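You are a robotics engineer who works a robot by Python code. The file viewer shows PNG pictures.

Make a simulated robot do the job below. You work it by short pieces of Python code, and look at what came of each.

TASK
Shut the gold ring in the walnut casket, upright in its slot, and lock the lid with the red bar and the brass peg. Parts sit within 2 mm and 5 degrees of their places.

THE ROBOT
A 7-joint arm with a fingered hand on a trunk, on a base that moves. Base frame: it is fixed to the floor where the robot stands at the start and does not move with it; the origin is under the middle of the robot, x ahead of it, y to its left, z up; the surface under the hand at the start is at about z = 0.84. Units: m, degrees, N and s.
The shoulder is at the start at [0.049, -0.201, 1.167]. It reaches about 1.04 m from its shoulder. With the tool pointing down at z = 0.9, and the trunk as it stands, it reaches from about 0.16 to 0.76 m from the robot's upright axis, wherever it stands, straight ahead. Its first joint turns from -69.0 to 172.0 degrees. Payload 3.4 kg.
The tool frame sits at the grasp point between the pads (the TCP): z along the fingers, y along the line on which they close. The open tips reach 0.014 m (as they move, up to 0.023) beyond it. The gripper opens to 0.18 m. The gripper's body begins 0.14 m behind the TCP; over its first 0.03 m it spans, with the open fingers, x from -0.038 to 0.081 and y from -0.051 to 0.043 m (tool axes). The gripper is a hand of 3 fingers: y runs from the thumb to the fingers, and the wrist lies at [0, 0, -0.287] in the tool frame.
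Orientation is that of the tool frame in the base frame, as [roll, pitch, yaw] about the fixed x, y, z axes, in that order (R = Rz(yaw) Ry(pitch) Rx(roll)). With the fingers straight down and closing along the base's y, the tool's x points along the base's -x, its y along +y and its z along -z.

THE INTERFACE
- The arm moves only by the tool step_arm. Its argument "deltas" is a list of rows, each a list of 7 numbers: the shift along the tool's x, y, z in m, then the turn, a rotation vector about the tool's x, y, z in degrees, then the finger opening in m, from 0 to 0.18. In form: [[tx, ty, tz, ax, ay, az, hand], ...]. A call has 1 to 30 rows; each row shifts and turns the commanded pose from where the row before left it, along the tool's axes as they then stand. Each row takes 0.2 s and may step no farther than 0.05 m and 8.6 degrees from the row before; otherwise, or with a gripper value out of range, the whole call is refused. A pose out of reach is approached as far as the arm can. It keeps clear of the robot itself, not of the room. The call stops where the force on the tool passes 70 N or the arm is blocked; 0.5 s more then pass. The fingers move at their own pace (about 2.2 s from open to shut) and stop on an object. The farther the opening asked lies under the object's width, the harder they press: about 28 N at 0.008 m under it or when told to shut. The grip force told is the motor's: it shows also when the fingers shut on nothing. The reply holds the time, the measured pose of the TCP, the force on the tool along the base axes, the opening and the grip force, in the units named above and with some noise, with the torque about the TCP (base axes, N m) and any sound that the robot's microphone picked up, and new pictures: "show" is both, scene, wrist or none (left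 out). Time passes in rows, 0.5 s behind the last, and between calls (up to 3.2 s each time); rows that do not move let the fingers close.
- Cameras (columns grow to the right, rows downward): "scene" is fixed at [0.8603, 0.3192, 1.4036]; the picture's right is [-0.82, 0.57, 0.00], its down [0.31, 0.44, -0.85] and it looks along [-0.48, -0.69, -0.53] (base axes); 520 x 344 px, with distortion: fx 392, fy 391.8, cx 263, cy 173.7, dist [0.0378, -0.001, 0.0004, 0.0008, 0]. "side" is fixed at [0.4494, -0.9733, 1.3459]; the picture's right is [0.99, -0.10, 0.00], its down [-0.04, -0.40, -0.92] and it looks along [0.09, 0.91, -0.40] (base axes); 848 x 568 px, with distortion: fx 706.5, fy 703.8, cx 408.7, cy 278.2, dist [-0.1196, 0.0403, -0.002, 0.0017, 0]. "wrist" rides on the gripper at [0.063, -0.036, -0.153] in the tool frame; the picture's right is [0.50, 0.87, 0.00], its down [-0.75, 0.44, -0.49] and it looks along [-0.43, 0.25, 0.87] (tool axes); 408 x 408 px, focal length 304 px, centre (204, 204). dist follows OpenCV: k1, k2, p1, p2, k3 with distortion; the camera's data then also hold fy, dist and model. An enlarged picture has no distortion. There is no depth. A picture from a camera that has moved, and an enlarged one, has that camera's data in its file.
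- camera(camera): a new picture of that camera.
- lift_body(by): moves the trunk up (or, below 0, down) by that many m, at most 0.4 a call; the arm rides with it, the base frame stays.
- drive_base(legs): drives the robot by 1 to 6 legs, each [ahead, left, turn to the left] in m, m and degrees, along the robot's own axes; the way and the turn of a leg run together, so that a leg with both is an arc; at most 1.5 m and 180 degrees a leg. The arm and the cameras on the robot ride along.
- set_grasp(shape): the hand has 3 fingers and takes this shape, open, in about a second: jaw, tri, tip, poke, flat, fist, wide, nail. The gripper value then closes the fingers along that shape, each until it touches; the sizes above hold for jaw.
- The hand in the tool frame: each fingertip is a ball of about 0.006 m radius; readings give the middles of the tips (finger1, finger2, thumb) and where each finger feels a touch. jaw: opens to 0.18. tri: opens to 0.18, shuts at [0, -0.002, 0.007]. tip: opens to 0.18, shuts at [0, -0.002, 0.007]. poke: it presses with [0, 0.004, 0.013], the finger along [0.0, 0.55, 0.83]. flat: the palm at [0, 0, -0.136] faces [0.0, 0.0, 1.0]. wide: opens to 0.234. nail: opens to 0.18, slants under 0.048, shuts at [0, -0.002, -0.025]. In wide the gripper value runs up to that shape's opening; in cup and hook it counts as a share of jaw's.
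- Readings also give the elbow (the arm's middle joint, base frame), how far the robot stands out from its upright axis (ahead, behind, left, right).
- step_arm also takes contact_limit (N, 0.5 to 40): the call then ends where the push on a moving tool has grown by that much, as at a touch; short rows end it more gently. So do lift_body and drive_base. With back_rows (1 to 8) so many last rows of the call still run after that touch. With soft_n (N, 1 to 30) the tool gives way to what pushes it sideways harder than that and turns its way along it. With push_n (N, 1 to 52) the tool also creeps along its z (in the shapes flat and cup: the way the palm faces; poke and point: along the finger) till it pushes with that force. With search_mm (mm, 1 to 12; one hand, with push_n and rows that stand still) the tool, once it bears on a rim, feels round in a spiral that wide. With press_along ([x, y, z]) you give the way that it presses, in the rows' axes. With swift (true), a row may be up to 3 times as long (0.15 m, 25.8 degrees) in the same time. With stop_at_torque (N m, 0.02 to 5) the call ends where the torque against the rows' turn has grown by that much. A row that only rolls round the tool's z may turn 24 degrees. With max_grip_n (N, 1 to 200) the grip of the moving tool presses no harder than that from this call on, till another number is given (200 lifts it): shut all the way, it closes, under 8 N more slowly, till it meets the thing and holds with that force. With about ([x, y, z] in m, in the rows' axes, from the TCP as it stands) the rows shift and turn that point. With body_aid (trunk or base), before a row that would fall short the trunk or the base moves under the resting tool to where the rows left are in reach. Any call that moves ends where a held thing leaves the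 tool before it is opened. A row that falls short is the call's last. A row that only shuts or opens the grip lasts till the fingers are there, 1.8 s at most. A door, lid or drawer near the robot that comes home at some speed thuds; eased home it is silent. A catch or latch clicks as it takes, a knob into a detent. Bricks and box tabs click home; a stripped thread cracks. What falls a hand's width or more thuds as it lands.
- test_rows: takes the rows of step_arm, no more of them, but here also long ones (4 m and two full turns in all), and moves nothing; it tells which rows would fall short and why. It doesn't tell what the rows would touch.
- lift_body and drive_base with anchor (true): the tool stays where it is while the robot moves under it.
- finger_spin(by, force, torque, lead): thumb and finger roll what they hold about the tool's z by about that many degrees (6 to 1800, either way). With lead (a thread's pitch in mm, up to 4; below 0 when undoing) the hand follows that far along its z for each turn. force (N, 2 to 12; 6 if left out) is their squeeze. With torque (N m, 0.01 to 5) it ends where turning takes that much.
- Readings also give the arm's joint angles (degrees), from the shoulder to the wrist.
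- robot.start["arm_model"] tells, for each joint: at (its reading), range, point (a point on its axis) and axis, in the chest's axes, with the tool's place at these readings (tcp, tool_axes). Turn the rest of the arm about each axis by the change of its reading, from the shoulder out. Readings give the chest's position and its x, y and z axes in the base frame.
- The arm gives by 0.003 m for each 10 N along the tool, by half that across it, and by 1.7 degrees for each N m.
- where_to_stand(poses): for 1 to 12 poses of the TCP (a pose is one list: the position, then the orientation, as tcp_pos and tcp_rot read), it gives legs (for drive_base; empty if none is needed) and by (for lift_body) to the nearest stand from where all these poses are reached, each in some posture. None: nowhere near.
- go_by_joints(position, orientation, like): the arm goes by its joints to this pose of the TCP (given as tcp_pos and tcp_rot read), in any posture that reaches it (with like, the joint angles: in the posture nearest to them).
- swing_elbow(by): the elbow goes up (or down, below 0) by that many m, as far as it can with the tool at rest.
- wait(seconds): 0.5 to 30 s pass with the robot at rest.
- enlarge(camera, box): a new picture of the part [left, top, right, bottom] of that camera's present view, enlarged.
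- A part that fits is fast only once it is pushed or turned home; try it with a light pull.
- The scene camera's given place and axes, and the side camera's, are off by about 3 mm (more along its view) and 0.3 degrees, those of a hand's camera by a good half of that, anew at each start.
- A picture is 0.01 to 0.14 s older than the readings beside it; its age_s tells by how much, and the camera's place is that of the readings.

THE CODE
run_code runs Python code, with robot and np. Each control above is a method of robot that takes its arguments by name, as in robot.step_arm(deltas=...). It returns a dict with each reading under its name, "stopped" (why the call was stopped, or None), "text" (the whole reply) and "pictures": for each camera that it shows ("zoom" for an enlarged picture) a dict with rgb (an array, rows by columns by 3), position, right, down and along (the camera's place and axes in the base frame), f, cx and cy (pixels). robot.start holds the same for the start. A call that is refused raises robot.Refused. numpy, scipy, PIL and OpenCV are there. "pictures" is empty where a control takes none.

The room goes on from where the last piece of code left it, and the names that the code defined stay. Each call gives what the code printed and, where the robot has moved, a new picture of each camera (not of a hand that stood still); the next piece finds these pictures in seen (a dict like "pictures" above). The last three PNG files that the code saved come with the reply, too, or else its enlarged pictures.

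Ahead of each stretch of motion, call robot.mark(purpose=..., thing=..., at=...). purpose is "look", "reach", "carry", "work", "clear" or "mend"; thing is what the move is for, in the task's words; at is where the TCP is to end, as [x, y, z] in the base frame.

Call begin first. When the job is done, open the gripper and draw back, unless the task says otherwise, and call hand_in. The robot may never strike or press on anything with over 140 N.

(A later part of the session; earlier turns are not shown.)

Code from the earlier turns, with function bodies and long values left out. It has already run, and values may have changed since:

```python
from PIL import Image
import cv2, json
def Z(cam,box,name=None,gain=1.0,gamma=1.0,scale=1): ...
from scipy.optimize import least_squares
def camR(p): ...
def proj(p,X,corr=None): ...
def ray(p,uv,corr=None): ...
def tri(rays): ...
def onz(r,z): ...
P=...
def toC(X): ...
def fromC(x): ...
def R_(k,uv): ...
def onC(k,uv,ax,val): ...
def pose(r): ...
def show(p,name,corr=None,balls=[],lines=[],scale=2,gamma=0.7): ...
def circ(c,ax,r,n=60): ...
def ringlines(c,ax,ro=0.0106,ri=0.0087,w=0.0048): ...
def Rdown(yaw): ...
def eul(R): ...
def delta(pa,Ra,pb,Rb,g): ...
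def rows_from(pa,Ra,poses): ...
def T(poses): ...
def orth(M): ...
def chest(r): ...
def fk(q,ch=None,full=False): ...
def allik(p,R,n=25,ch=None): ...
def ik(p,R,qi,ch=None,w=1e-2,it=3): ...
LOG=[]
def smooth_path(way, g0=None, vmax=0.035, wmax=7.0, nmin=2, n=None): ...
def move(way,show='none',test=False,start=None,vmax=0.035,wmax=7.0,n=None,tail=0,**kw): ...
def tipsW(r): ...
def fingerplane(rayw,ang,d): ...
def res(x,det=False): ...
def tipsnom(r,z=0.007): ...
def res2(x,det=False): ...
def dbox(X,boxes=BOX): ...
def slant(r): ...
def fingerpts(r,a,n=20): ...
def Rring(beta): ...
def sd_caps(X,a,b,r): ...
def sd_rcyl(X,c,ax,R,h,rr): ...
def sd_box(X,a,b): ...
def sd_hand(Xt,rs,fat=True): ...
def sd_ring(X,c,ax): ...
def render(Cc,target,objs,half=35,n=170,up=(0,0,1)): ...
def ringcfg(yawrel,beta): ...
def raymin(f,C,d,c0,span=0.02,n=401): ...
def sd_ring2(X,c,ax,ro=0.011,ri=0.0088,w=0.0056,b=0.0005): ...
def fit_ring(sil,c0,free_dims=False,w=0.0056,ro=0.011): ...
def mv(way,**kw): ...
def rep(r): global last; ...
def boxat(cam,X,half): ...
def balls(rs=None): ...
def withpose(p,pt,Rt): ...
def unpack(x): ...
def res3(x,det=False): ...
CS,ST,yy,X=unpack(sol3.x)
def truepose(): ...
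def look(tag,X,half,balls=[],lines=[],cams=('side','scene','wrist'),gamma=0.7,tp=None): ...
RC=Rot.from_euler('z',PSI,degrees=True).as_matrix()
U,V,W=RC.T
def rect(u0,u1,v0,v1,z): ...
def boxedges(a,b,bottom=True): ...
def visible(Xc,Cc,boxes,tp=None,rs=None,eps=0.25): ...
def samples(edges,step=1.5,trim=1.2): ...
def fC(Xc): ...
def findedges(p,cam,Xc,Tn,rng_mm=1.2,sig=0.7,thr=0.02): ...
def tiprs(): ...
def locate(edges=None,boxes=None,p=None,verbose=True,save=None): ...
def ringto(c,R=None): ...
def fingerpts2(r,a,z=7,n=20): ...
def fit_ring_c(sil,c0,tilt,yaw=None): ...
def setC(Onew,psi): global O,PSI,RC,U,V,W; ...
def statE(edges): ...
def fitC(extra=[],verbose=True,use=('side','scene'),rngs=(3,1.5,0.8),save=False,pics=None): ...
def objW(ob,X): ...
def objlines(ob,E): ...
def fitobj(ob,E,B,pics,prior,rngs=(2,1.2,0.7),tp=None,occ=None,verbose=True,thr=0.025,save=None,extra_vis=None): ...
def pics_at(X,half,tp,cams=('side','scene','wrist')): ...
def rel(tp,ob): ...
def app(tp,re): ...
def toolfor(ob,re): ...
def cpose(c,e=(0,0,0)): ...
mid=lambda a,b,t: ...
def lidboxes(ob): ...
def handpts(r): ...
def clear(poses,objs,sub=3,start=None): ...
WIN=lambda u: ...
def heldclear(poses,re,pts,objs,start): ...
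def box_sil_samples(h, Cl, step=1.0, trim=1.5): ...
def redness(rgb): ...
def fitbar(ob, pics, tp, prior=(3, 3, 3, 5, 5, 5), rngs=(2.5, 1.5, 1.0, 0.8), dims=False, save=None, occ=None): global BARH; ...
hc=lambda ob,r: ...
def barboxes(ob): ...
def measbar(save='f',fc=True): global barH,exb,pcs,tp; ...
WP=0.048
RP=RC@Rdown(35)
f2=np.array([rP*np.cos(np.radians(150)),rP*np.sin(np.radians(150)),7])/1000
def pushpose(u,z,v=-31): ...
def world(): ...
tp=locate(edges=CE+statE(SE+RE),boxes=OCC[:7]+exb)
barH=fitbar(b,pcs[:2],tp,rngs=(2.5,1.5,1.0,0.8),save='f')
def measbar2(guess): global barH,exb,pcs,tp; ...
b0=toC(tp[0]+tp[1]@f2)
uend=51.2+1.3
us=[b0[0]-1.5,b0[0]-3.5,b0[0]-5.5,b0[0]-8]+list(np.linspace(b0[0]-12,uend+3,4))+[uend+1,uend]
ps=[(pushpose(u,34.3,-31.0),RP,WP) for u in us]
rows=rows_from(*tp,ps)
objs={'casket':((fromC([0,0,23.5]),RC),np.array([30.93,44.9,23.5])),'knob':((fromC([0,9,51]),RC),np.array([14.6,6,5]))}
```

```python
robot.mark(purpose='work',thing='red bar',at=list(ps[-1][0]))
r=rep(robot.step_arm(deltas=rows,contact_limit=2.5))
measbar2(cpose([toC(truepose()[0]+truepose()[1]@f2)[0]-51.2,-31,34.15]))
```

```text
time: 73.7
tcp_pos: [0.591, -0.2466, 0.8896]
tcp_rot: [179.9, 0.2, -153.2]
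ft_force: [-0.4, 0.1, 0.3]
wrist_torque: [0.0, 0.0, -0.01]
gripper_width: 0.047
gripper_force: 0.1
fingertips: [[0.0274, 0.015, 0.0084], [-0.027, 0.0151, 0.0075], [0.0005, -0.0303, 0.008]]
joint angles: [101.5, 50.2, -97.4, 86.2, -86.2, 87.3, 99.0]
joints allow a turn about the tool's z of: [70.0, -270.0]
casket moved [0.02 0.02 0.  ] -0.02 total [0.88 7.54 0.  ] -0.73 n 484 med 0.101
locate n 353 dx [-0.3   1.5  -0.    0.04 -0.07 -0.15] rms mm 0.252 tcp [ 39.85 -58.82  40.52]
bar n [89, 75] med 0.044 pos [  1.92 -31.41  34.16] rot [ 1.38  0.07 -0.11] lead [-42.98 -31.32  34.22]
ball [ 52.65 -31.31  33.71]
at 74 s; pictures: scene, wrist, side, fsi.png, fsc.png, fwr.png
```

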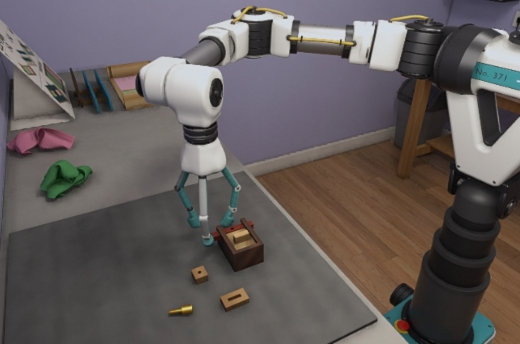

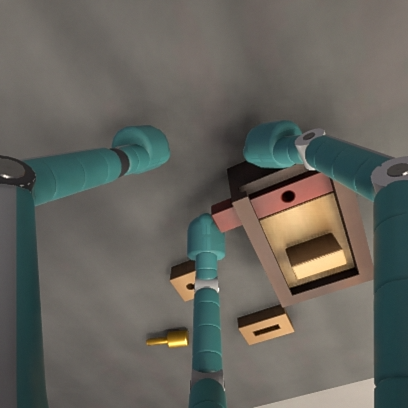

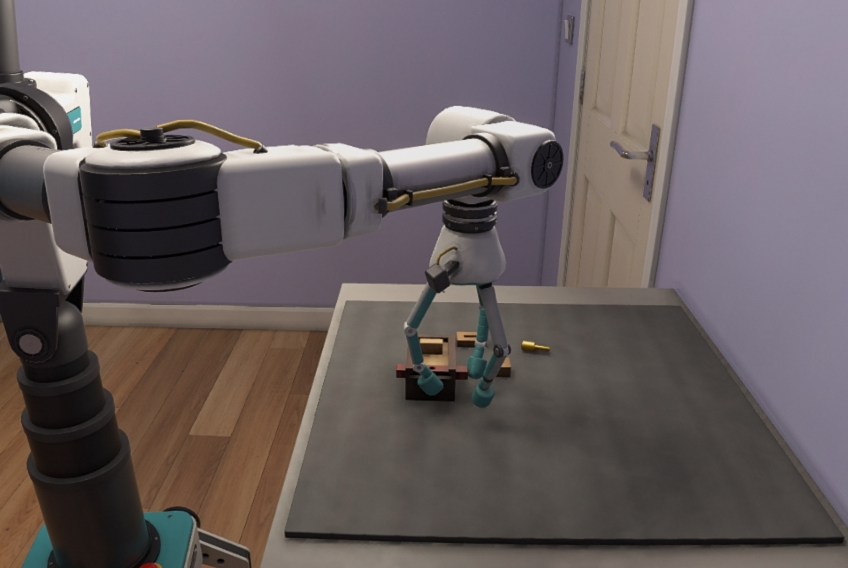

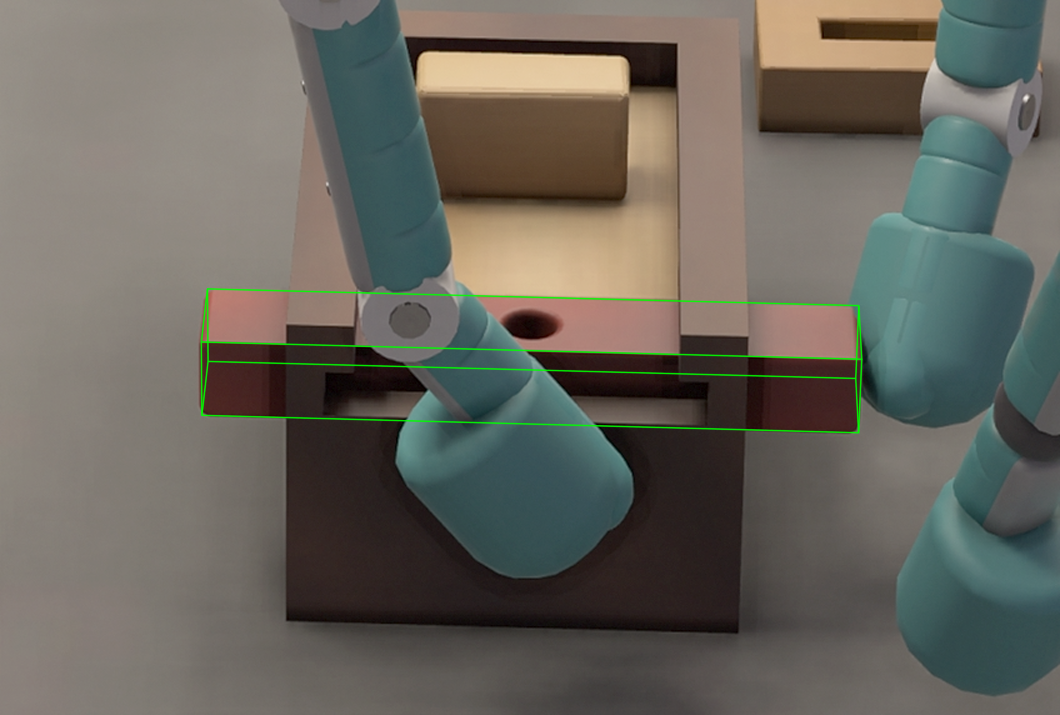

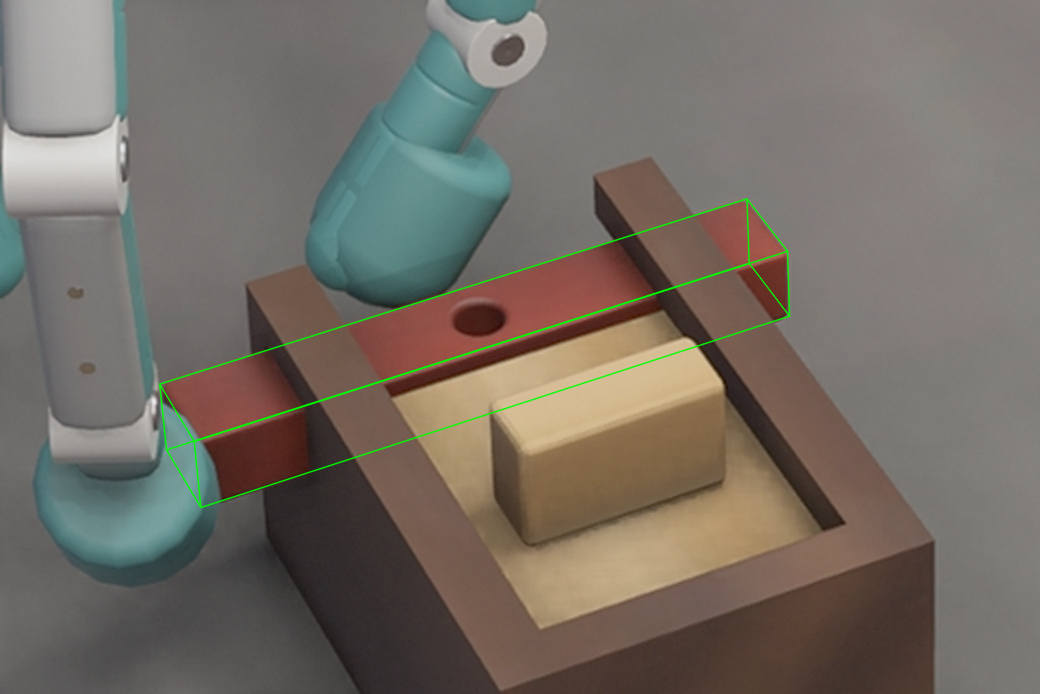

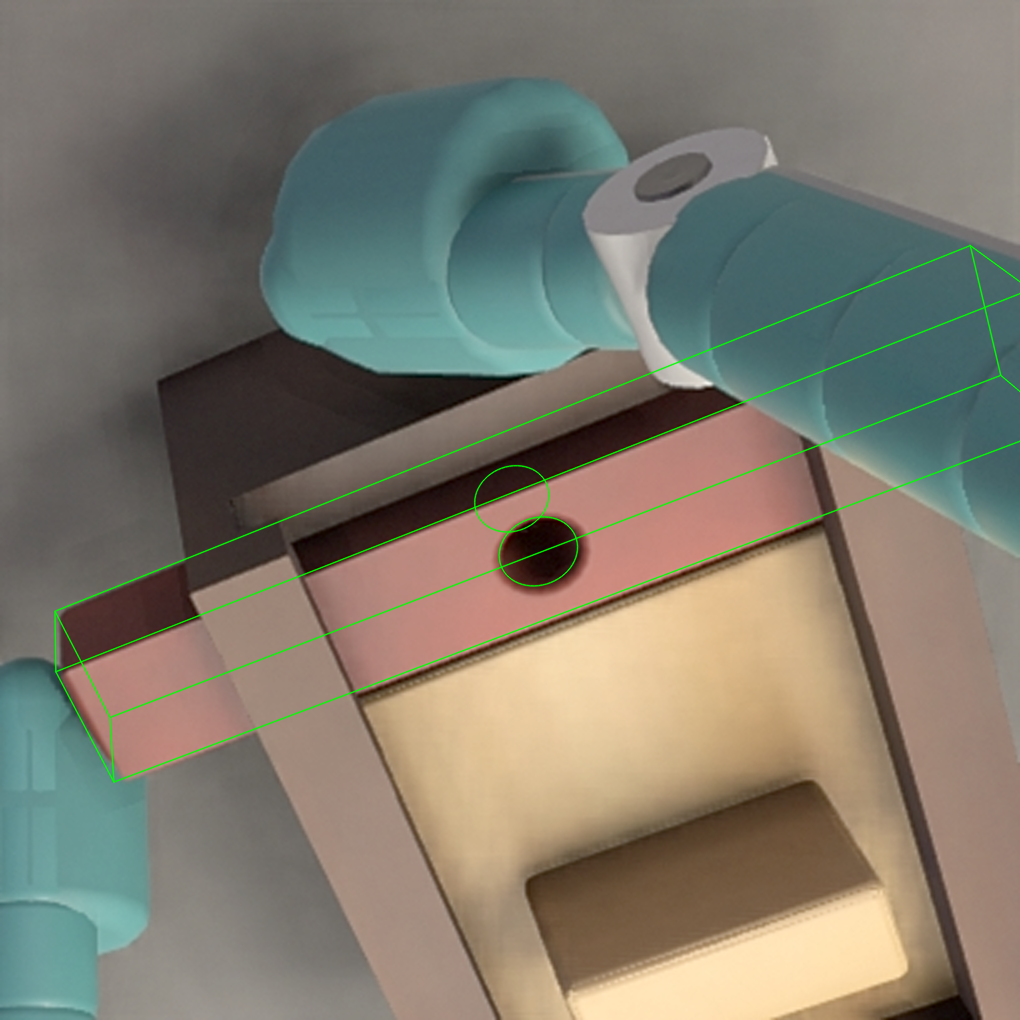

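```python
d=RP.T@(-U*0.0009)
robot.mark(purpose='work',thing='red bar',at=list(tp[0]-U*0.0018))
r=rep(robot.step_arm(deltas=[list(d)+[0,0,0,WP]]*2,contact_limit=2.5))
measbar2(cpose([0.2,-31.3,34.15]))
```

```text
time: 74.5
tcp_pos: [0.5891, -0.2445, 0.8903]
tcp_rot: [179.8, 0.1, -153.2]
ft_force: [0.1, 0.6, -0.1]
wrist_torque: [0.03, -0.01, -0.01]
gripper_width: 0.047
gripper_force: 0.0
fingertips: [[0.0274, 0.015, 0.0084], [-0.027, 0.0151, 0.0075], [0.0005, -0.0303, 0.008]]
joint angles: [101.6, 50.3, -97.4, 86.6, -86.1, 87.4, 99.2]
joints allow a turn about the tool's z of: [70.0, -270.0]
casket moved [0.   0.01 0.  ] -0.0 total [0.89 7.54 0.  ] -0.73 n 478 med 0.098
locate n 366 dx [-0.06  0.23 -0.13  0.02 -0.13  0.02] rms mm 0.246 tcp [ 37.9  -58.29  41.09]
bar n [90, 75] med 0.034 pos [ -0.03 -31.39  34.18] rot [1.07 0.01 0.18] lead [-44.93 -31.53  34.18]
ball [ 50.71 -30.78  34.28]
at 75 s; pictures: scene, wrist, side, fsi.png, fsc.png, fwr.png
```

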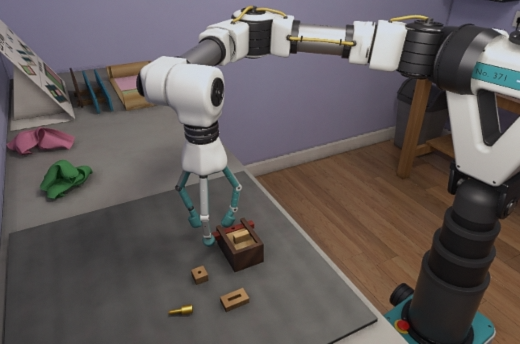

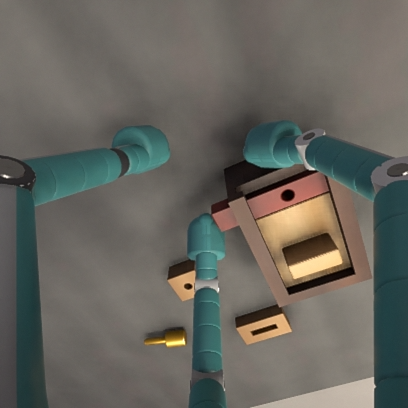

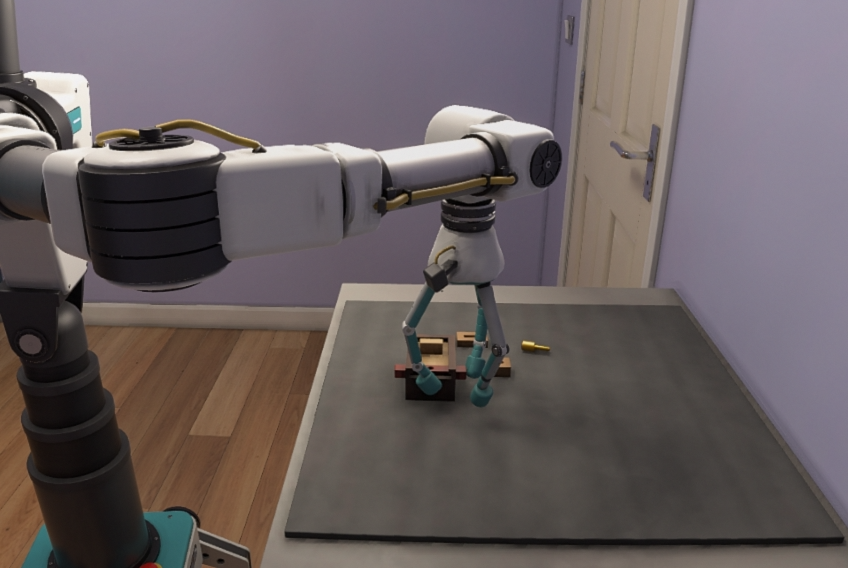

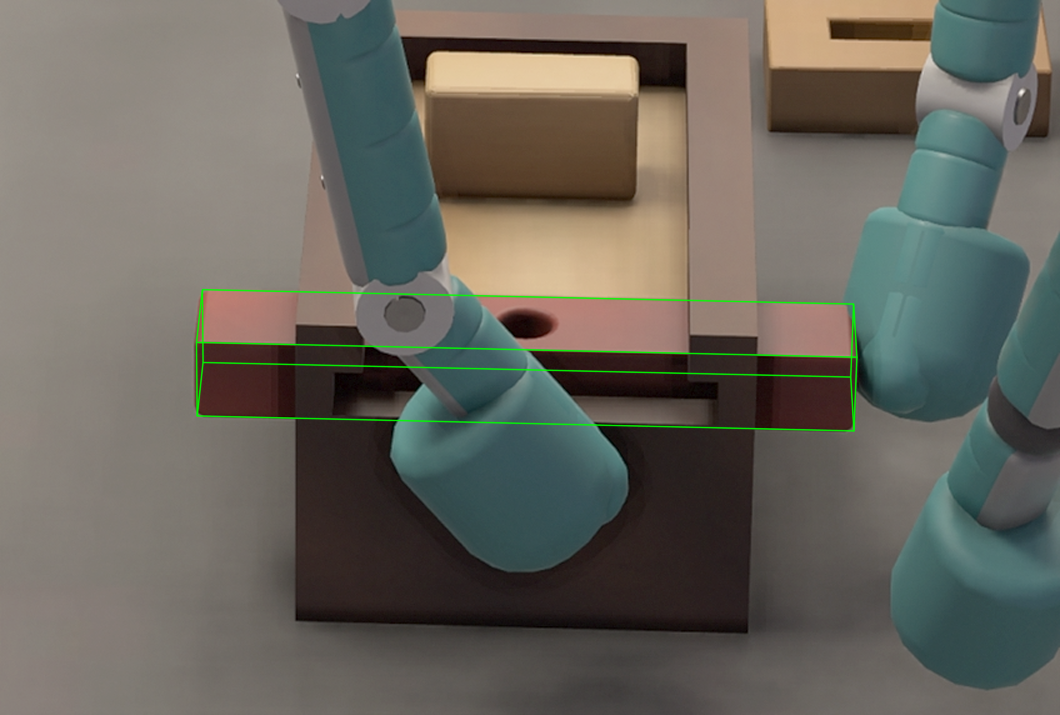

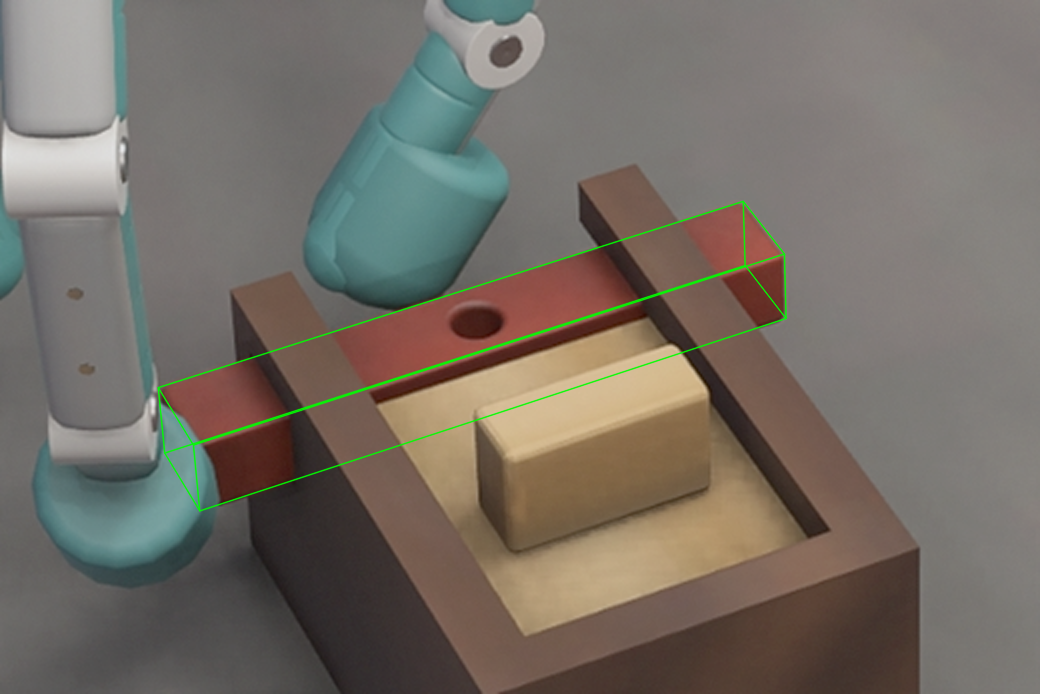

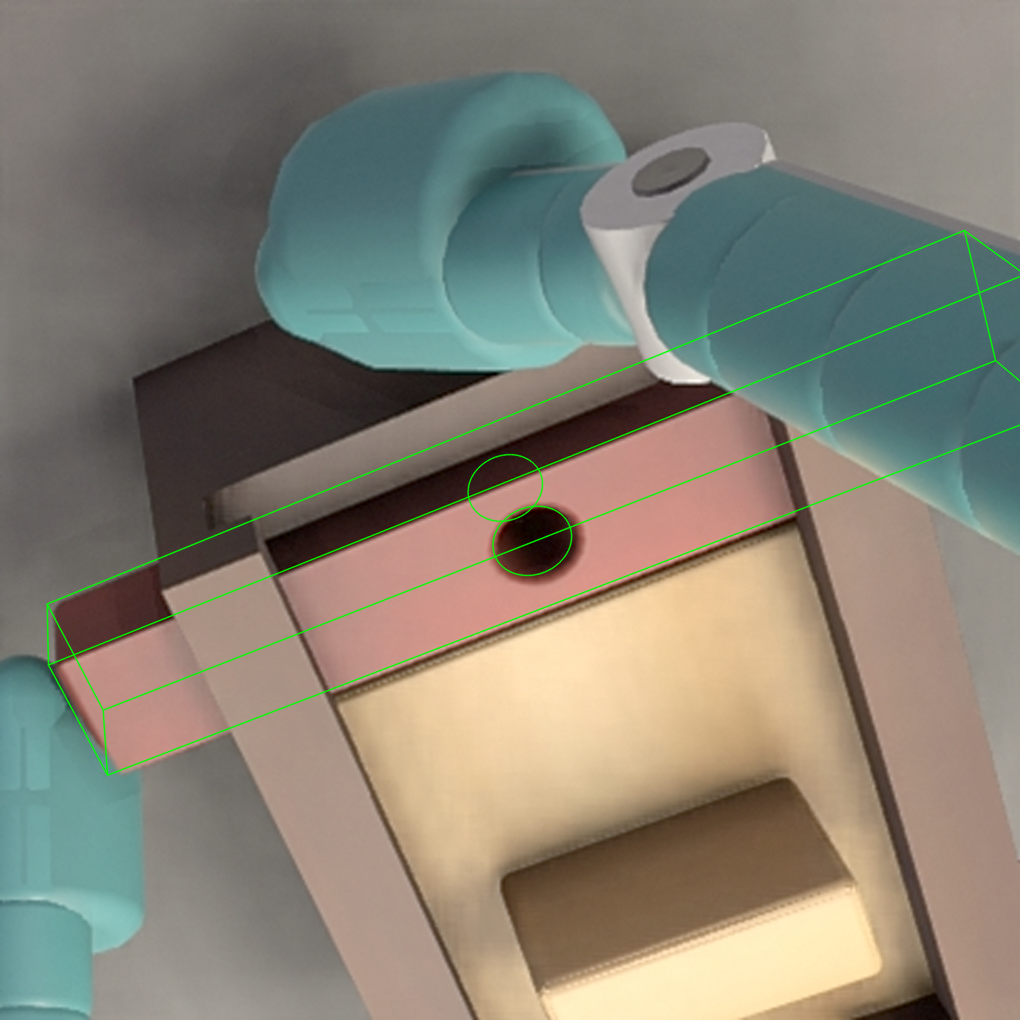

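```python
Xp=np.array([0.7195,-0.116,0.856])
look('pg',Xp,0.03,tp=tp)
```

```text
at 75 s; pictures: pgsi.png, pgsc.png, pgwr.png
```

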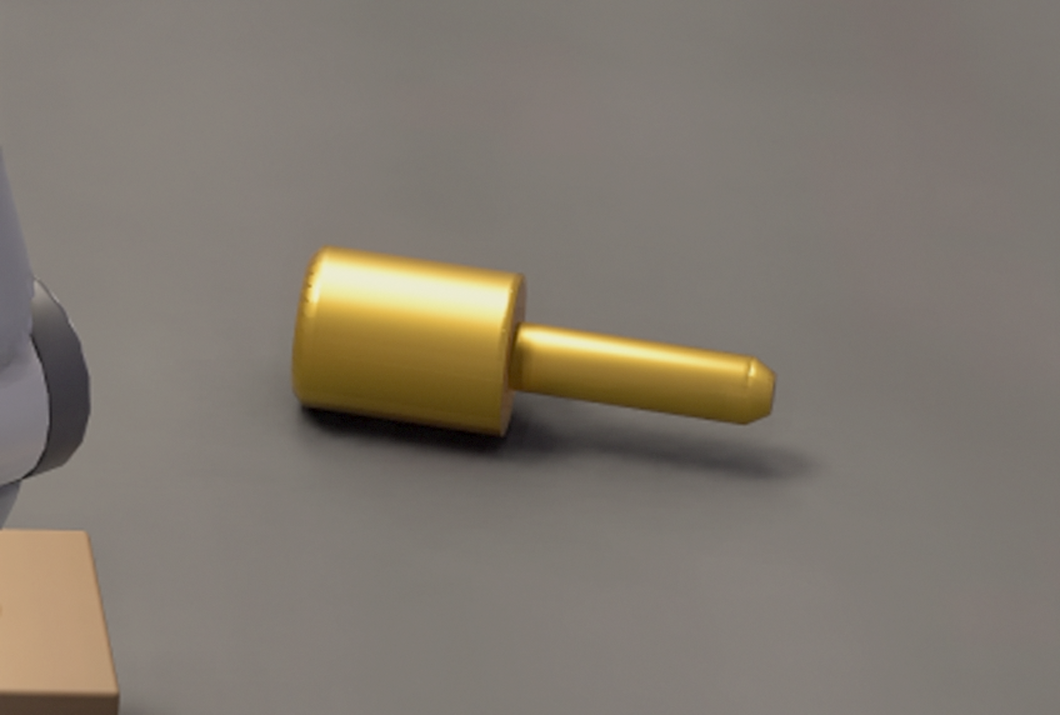

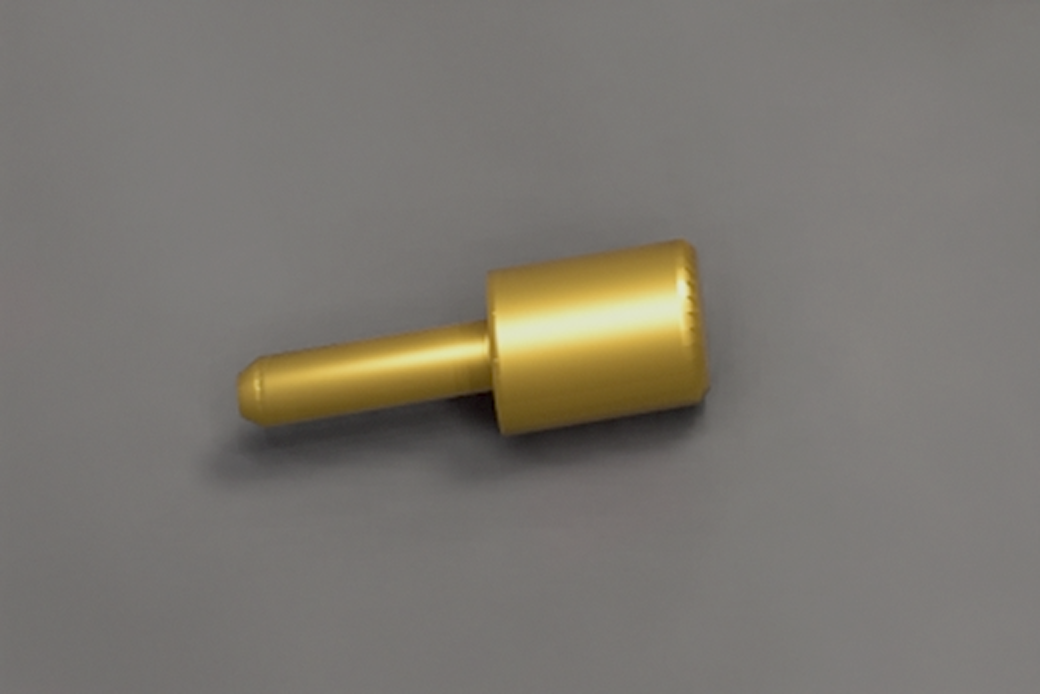

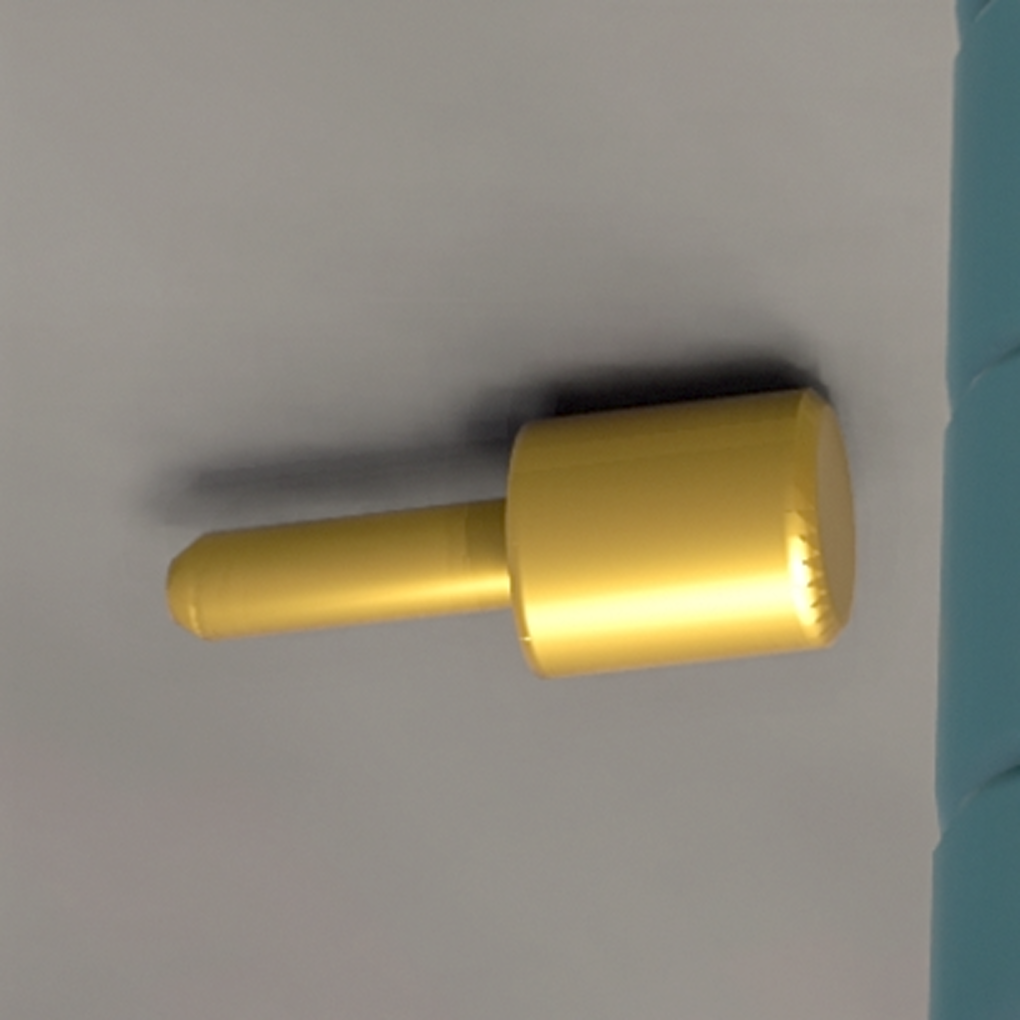

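```python
from scipy import ndimage as ndi
# peg frame: origin at shoulder (head/shaft junction), axis a points from head toward the tip. mm
PD=dict(R=7.2,H=18.5,r=3.0,L=22.5)
def sd_peg(X,c,a,D=None):
    D=D or PD
    d=(X-c)*1000; t=d@a; q=np.linalg.norm(d-t[...,None]*a,axis=-1)
    def box(qa,ta,tb): 
        A=q-qa; B=np.maximum(ta-t,t-tb)
        return np.minimum(np.maximum(A,B),0)+np.hypot(np.maximum(A,0),np.maximum(B,0))
    head=np.maximum(box(D['R'],-D['H'],0),((q-D['R'])+(-D['H']-t)+1.1)/2**.5)
    sh=np.maximum(box(D['r'],-1,D['L']),((q-D['r'])*2+(t-D['L'])*1.2+2.4)/np.hypot(2,1.2))
    return np.minimum(head,sh)
def yellow(rgb):
    im=cv2.GaussianBlur(rgb.astype(np.float32),(0,0),0.7)
    return ((im[...,0]+im[...,1])/2-im[...,2])
def pegsil(p,occl=None,thr=None):
    rgb=p['rgb'].astype(np.float32); y=yellow(rgb); s=rgb.sum(-1)+30
    sat=y/s*3
    m=(sat>0.33)&(rgb[...,0]>rgb[...,2]+12)&(rgb[...,1]>0.62*rgb[...,0])&(rgb[...,0]>0.98*rgb[...,1])
    m=ndi.binary_fill_holes(ndi.binary_closing(m|((rgb[...,0]>215)&(y>14)),iterations=2))
    l,n=ndi.label(m); k=1+np.argmax(ndi.sum(m,l,range(1,n+1))); m=l==k
    cs=cv2.findContours(m.astype(np.uint8),cv2.RETR_EXTERNAL,cv2.CHAIN_APPROX_NONE)[0]
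    return max(cs,key=len)[:,0,:].astype(float)+0.5
def raysd(f,C,Dr,c0,span=0.035,n=281):
    t=((c0-C)*Dr).sum(-1)[:,None]+np.linspace(-span,span,n)[None]
    return f(C[:,None,:]+t[...,None]*Dr[:,None,:]).min(1)
sil=[]
for k in ('pgsi','pgsc','pgwr'):
    p,s,c=P[k]; S=pegsil(p)[::5]
    rr=[ray(p,uv,CS[c]) for uv in S]; sil.append((np.array([r[0] for r in rr]),np.array([r[1] for r in rr])))
    im=cv2.resize(p['rgb'],None,fx=s,fy=s)
    for uv in S: cv2.circle(im,tuple((uv*s).astype(int)),2,(255,0,0),-1)
    Image.fromarray(im).save(k+'s.png')
def axis(h,e): return np.array([np.cos(np.radians(h))*np.cos(np.radians(e)),np.sin(np.radians(h))*np.cos(np.radians(e)),np.sin(np.radians(e))])
def f(x,use):
    c=Xp+x[:3]/1000; a=axis(x[3],x[4]); D=dict(R=x[5],H=x[6],r=x[7],L=x[8])
    return np.concatenate([raysd(lambda X:sd_peg(X,c,a,D),*sil[i],c) for i in use])
for use in ([0,1],[0,2],[1,2],[0,1,2]):
    s=least_squares(f,[0,0,0,-23.4,0,7.2,18.5,3,22.5],args=(use,),loss='soft_l1',f_scale=0.15,diff_step=None,jac='3-point',x_scale=1)
    print(use,s.x.round(2),np.median(np.abs(s.fun)).round(3),toC(Xp+s.x[:3]/1000).round(2))
```

```text
[0, 1] [ -1.67   1.2    0.12 -23.71  -0.24   6.85  17.88   2.93  21.99] 0.049 [146.19  88.71   7.03]
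[0, 2] [ -1.69   1.18   0.16 -22.78  -0.71   6.85  17.94   2.92  22.  ] 0.061 [146.19  88.69   7.08]
[1, 2] [ -1.53   1.19   0.16 -23.53  -0.01   6.92  17.91   2.9   21.9 ] 0.045 [146.33  88.72   7.07]
[0, 1, 2] [ -1.63   1.2    0.13 -23.59  -0.18   6.88  17.9    2.92  21.96] 0.062 [146.24  88.72   7.05]
at 75 s; pictures: pgsis.png, pgscs.png, pgwrs.png
```

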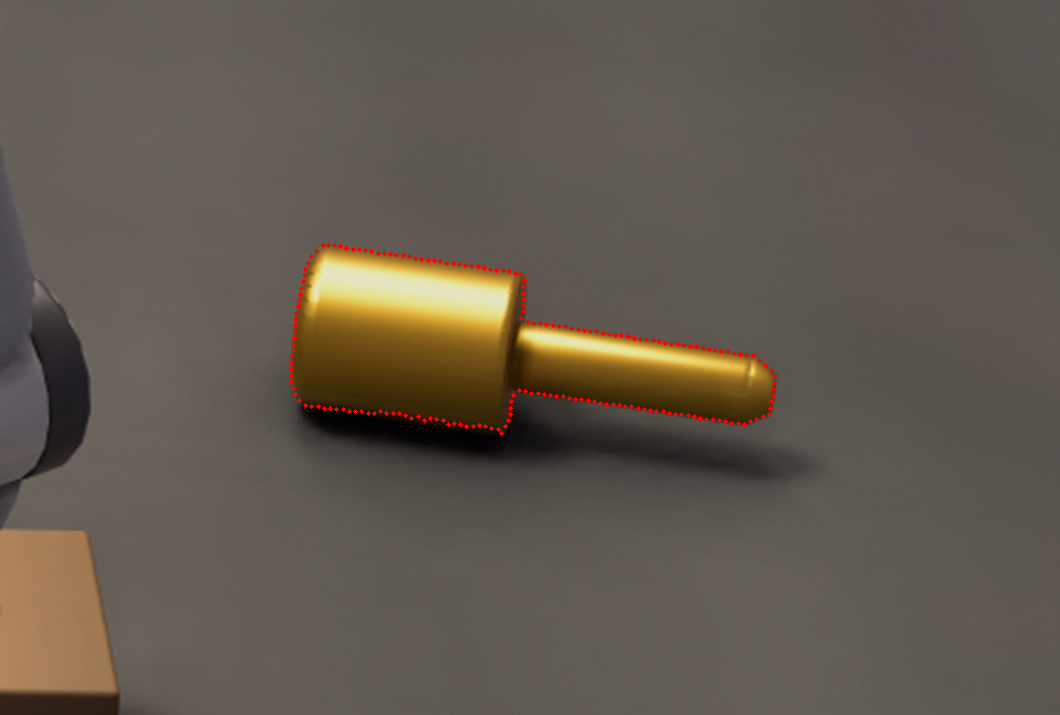

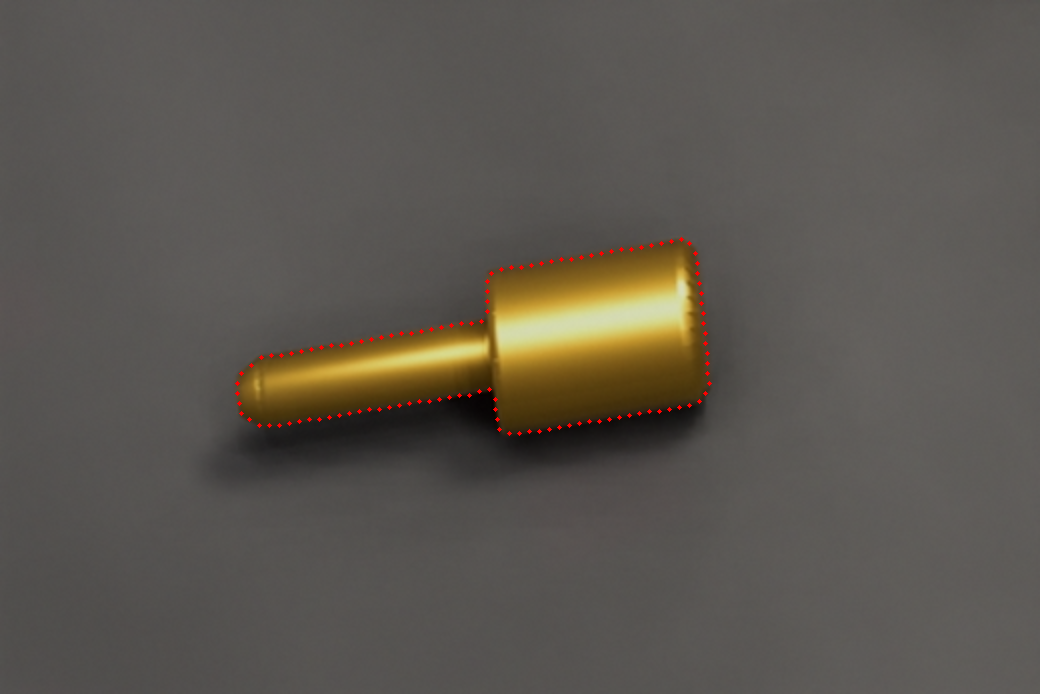

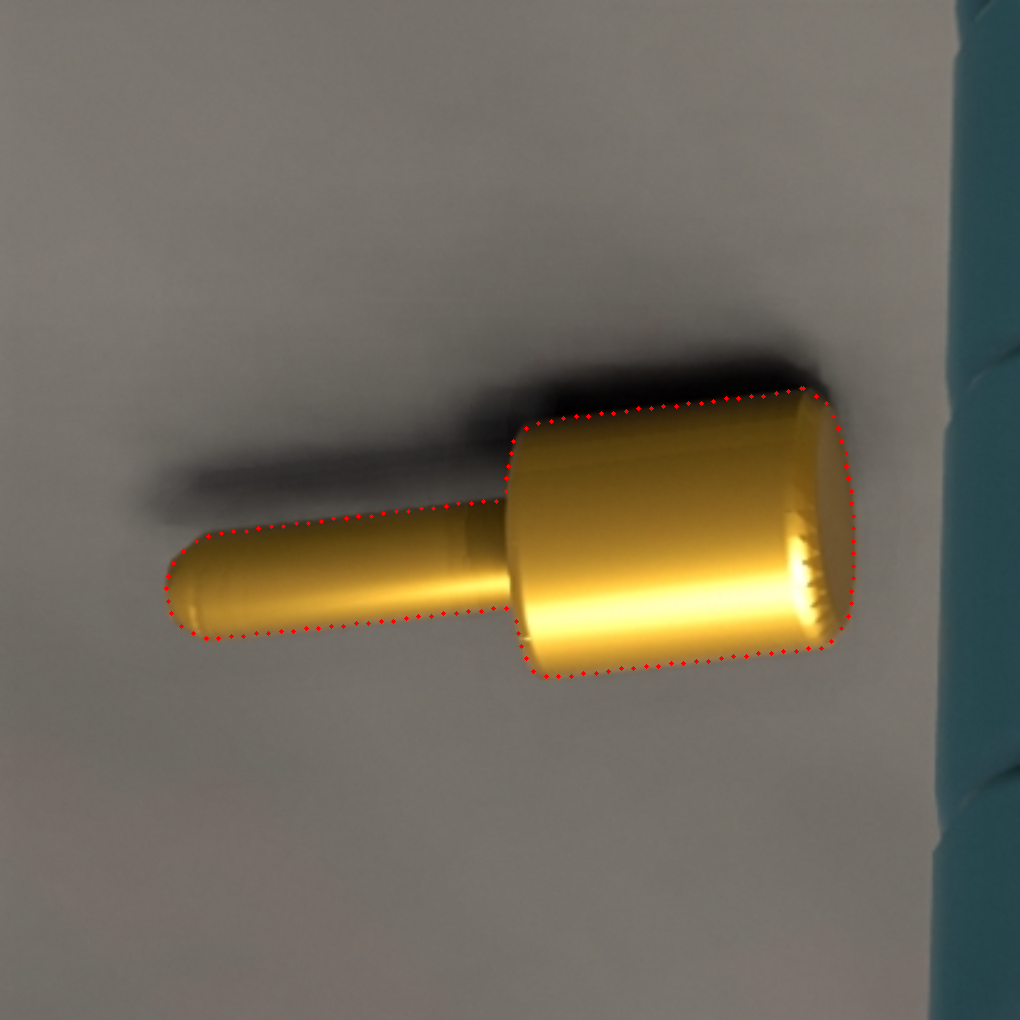

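```python
PD=dict(R=6.9,H=17.9,r=2.92,L=21.96)
pegC=Xp+s.x[:3]/1000; pegA=axis(s.x[3],0); print(pegC,pegA)
for r in LOG:
    t=r['text']; 
    ls=[l for l in t.split('\n') if not l.startswith(('elbow','trunk travel','robot x','stands out','chest','shape','joint','tcp_','wrist_tor'))]
    print(' | '.join(ls))
```

```text
[ 0.7179 -0.1148  0.8561] [ 0.9164 -0.4003  0.    ]
time: 4.8 | ft_force: [0.8, -0.5, 0.5] | gripper_width: 0.1799 | gripper_force: 0.1 | fingertips: [[0.0831, 0.048, 0.0068], [-0.0836, 0.0482, 0.0072], [-0.0005, -0.0955, 0.0066]]
time: 7.1 | ft_force: [-0.5, -0.3, 0.4] | gripper_width: 0.0308 | gripper_force: 7.9 | fingertips: [[0.0162, 0.0096, 0.0054], [-0.016, 0.0089, 0.0061], [-0.0001, -0.0183, 0.0053]]
time: 7.6 | ft_force: [-0.7, 0.8, 0.0] | mean force: [0.29, 0.04, 0.08] | gripper_width: 0.0253 | gripper_force: 0.1 | fingertips: [[0.0162, 0.0089, 0.0067], [-0.0163, 0.0094, 0.0073], [-0.0003, -0.0185, 0.0068]]
time: 9.7 | ft_force: [-0.8, -0.8, 0.1] | gripper_width: 0.0182 | gripper_force: 0.1 | fingertips: [[0.0129, 0.0082, 0.0063], [-0.0134, 0.0083, 0.0066], [-0.0001, -0.0144, 0.0069]]
time: 13.0 | ft_force: [0.9, -0.1, 0.7] | gripper_width: 0.0182 | gripper_force: 0.0 | fingertips: [[0.0129, 0.0082, 0.0063], [-0.0134, 0.0083, 0.0066], [-0.0001, -0.0144, 0.0069]]
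time: 14.7 | ft_force: [-1.3, -0.6, 1.0] | mean force: [-0.37, 0.04, 0.14] | gripper_width: 0.0055 | gripper_force: 3.8 | fingertips: [[0.0038, 0.002, 0.0045], [-0.0069, 0.0048, 0.0079], [-0.0004, -0.008, 0.0071]] | touch: [[0.0011, 0.0014, 0.0089], [-0.0051, 0.0019, 0.0066], [-0.003, -0.0034, 0.0064]]
time: 18.0 | ft_force: [-0.1, 0.2, 0.1] | gripper_width: 0.0061 | gripper_force: 5.2 | fingertips: [[0.0021, 0.0014, 0.0049], [-0.0069, 0.0048, 0.0079], [0.0007, -0.0082, 0.0064]] | touch: [[-0.0012, -0.0006, 0.0079], [-0.0048, 0.0009, 0.007], [-0.0013, -0.004, 0.0069]]
time: 18.5 | ft_force: [-0.1, 0.5, -0.3] | mean force: [0.05, 0.39, -0.09] | gripper_width: 0.006 | gripper_force: 5.1 | fingertips: [[0.0025, 0.0022, 0.0051], [-0.0069, 0.0048, 0.0079], [0.0007, -0.0082, 0.0064]] | touch: [[-0.0016, 0.0, 0.0081], [-0.0046, 0.0007, 0.0079], [-0.0021, -0.004, 0.0077]]
time: 20.9 | ft_force: [0.3, -0.3, 0.8] | gripper_width: 0.0056 | gripper_force: 4.6 | fingertips: [[0.0032, 0.001, 0.0047], [-0.0085, 0.0053, 0.0066], [0.0001, -0.0083, 0.0072]] | touch: [-, [-0.0054, 0.0007, 0.0064], [-0.0018, -0.0044, 0.0068]]
time: 21.4 | ft_force: [-0.9, -0.3, 0.1] | mean force: [0.15, -0.05, -0.4] | gripper_width: 0.0056 | gripper_force: 4.5 | fingertips: [[0.0032, 0.001, 0.0047], [-0.0073, 0.0049, 0.007], [0.0001, -0.0083, 0.0072]] | touch: [-, [-0.0045, 0.001, 0.0073], [-0.0018, -0.0045, 0.0075]]
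time: 23.1 | ft_force: [-0.8, -1.4, 0.5] | gripper_width: 0.0046 | gripper_force: 1.6 | fingertips: [[0.0039, 0.0026, 0.006], [-0.0073, 0.0049, 0.007], [0.0001, -0.0083, 0.0072]] | touch: [-, [-0.0091, 0.0039, 0.0051], [-0.0024, -0.0035, 0.0076]]
time: 25.7 | ft_force: [0.0, 0.8, -0.4] | gripper_width: 0.0326 | gripper_force: 0.1 | fingertips: [[0.0195, 0.0109, 0.0078], [-0.0207, 0.0109, 0.0066], [0.0001, -0.0242, 0.0078]]
time: 28.9 | ft_force: [0.5, 0.7, -0.1] | gripper_width: 0.0326 | gripper_force: 0.0 | fingertips: [[0.0195, 0.0109, 0.0078], [-0.0207, 0.0109, 0.0066], [0.0001, -0.0242, 0.0078]]
time: 29.5 | ft_force: [-0.5, -0.6, 1.3] | mean force: [0.07, -0.46, 0.23] | gripper_width: 0.0326 | gripper_force: 0.1 | fingertips: [[0.0195, 0.0109, 0.0078], [-0.0207, 0.0109, 0.0066], [0.0001, -0.0242, 0.0078]]
time: 32.3 | ft_force: [0.7, 0.1, -0.6] | gripper_width: 0.0326 | gripper_force: 0.1 | fingertips: [[0.0195, 0.0109, 0.0078], [-0.0207, 0.0109, 0.0066], [0.0001, -0.0242, 0.0078]]
time: 35.0 | ft_force: [-1.0, 0.4, 0.6] | mean force: [-0.13, 0.21, -0.07] | gripper_width: 0.0135 | gripper_force: 7.7 | fingertips: [[0.0052, 0.0065, 0.0061], [-0.0064, 0.0056, 0.0053], [0.0002, -0.0141, 0.0074]] | touch: [[0.0046, 0.003, 0.0063], [-0.0042, 0.0018, 0.0057], [0.0001, -0.0096, 0.0072]]
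time: 39.4 | ft_force: [0.7, -1.2, -0.7] | gripper_width: 0.0135 | gripper_force: 7.9 | fingertips: [[0.0051, 0.0067, 0.0051], [-0.0052, 0.0053, 0.0051], [0.0001, -0.0125, 0.0067]] | touch: [[0.0035, 0.0023, 0.0062], [-0.0041, 0.0035, 0.0043], [-0.0002, -0.0102, 0.0066]]
time: 40.6 | ft_force: [-0.2, 0.0, 0.1] | gripper_width: 0.0135 | gripper_force: 8.2 | fingertips: [[0.0051, 0.0067, 0.0051], [-0.0052, 0.0053, 0.0051], [0.0001, -0.0125, 0.0067]] | touch: [[0.004, 0.0032, 0.0061], [-0.0042, 0.0038, 0.0059], [-0.0005, -0.0102, 0.0072]]
time: 42.0 | ft_force: [-0.2, -0.4, -0.2] | gripper_width: 0.0135 | gripper_force: 8.2 | fingertips: [[0.0051, 0.0067, 0.0051], [-0.0052, 0.0053, 0.0051], [0.0001, -0.0125, 0.0067]] | touch: [[0.0039, 0.0026, 0.0058], [-0.0044, 0.003, 0.0052], [-0.0003, -0.0101, 0.0069]]
time: 45.8 | ft_force: [-0.5, 0.1, 0.0] | gripper_width: 0.0135 | gripper_force: 8.6 | fingertips: [[0.0051, 0.0067, 0.0051], [-0.0052, 0.0053, 0.0051], [0.0001, -0.0125, 0.0067]] | touch: [[0.003, 0.0036, 0.005], [-0.004, 0.0048, 0.0048], [0.0008, -0.0107, 0.007]]
time: 47.5 | ft_force: [-0.5, -0.5, 0.0] | gripper_width: 0.0135 | gripper_force: 8.3 | fingertips: [[0.0049, 0.006, 0.0049], [-0.0052, 0.0053, 0.0051], [0.0001, -0.0125, 0.0067]] | touch: [[0.0035, 0.004, 0.0053], [-0.004, 0.005, 0.005], [-0.0004, -0.009, 0.007]]
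time: 49.5 | ft_force: [0.5, 0.2, 0.3] | gripper_width: 0.0336 | gripper_force: 0.1 | fingertips: [[0.0198, 0.0121, 0.0071], [-0.021, 0.0111, 0.0069], [0.0002, -0.0235, 0.006]]
time: 53.0 | ft_force: [-0.6, -0.7, 0.0] | gripper_width: 0.0336 | gripper_force: 0.1 | fingertips: [[0.0198, 0.0121, 0.0071], [-0.021, 0.0111, 0.0069], [0.0002, -0.0235, 0.006]]
time: 55.7 | ft_force: [0.7, -0.3, 0.4] | mean force: [0.2, -0.04, 0.28] | gripper_width: 0.0157 | gripper_force: 7.2 | fingertips: [[0.005, 0.0074, 0.0051], [-0.0057, 0.0067, 0.0048], [-0.0006, -0.0153, 0.0075]] | touch: [[0.0036, 0.0038, 0.0079], [-0.0046, 0.0044, 0.0056], [0.0001, -0.0109, 0.0068]]
time: 59.8 | ft_force: [-0.5, -0.6, -1.5] | mean force: [-0.13, 0.22, -0.42] | gripper_width: 0.0162 | gripper_force: 7.9 | fingertips: [[0.005, 0.0074, 0.0051], [-0.0057, 0.0067, 0.0048], [-0.0006, -0.0153, 0.0075]] | touch: [[0.0039, 0.0038, 0.0074], [-0.0055, 0.004, 0.0065], [-0.0006, -0.0115, 0.0071]]
time: 61.3 | ft_force: [0.6, 0.4, 0.2] | mean force: [-0.36, -0.01, -0.25] | gripper_width: 0.0162 | gripper_force: 8.3 | fingertips: [[0.005, 0.0074, 0.0051], [-0.0057, 0.0067, 0.0048], [-0.0006, -0.0153, 0.0075]] | touch: [[0.0039, 0.0038, 0.0063], [-0.005, 0.0041, 0.0061], [0.0, -0.0114, 0.0065]]
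time: 62.9 | ft_force: [0.2, 0.5, 0.5] | gripper_width: 0.0162 | gripper_force: 8.0 | fingertips: [[0.005, 0.0074, 0.0051], [-0.0057, 0.0067, 0.0048], [-0.0006, -0.0153, 0.0075]] | touch: [[0.0045, 0.0037, 0.0074], [-0.0047, 0.0043, 0.0058], [-0.0001, -0.011, 0.0066]]
time: 64.7 | ft_force: [-0.1, 0.1, -0.4] | gripper_width: 0.0162 | gripper_force: 7.9 | fingertips: [[0.005, 0.0074, 0.0051], [-0.0057, 0.0067, 0.0048], [-0.0006, -0.0153, 0.0075]] | touch: [[0.0039, 0.0038, 0.0065], [-0.0044, 0.0046, 0.006], [-0.0007, -0.0111, 0.0069]]
time: 68.4 | ft_force: [-0.1, -0.2, -0.5] | gripper_width: 0.0468 | gripper_force: 0.0 | fingertips: [[0.0274, 0.015, 0.0084], [-0.0258, 0.0149, 0.0066], [0.0005, -0.0303, 0.008]]
time: 71.3 | ft_force: [0.0, 0.3, 0.1] | gripper_width: 0.0468 | gripper_force: 0.1 | fingertips: [[0.0274, 0.015, 0.0084], [-0.027, 0.0151, 0.0075], [0.0005, -0.0303, 0.008]]
time: 73.7 | ft_force: [-0.4, 0.1, 0.3] | gripper_width: 0.047 | gripper_force: 0.1 | fingertips: [[0.0274, 0.015, 0.0084], [-0.027, 0.0151, 0.0075], [0.0005, -0.0303, 0.008]]
time: 74.5 | ft_force: [0.1, 0.6, -0.1] | gripper_width: 0.047 | gripper_force: 0.0 | fingertips: [[0.0274, 0.015, 0.0084], [-0.027, 0.0151, 0.0075], [0.0005, -0.0303, 0.008]]
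at 75 s; pictures: none, as the robot has not moved
```

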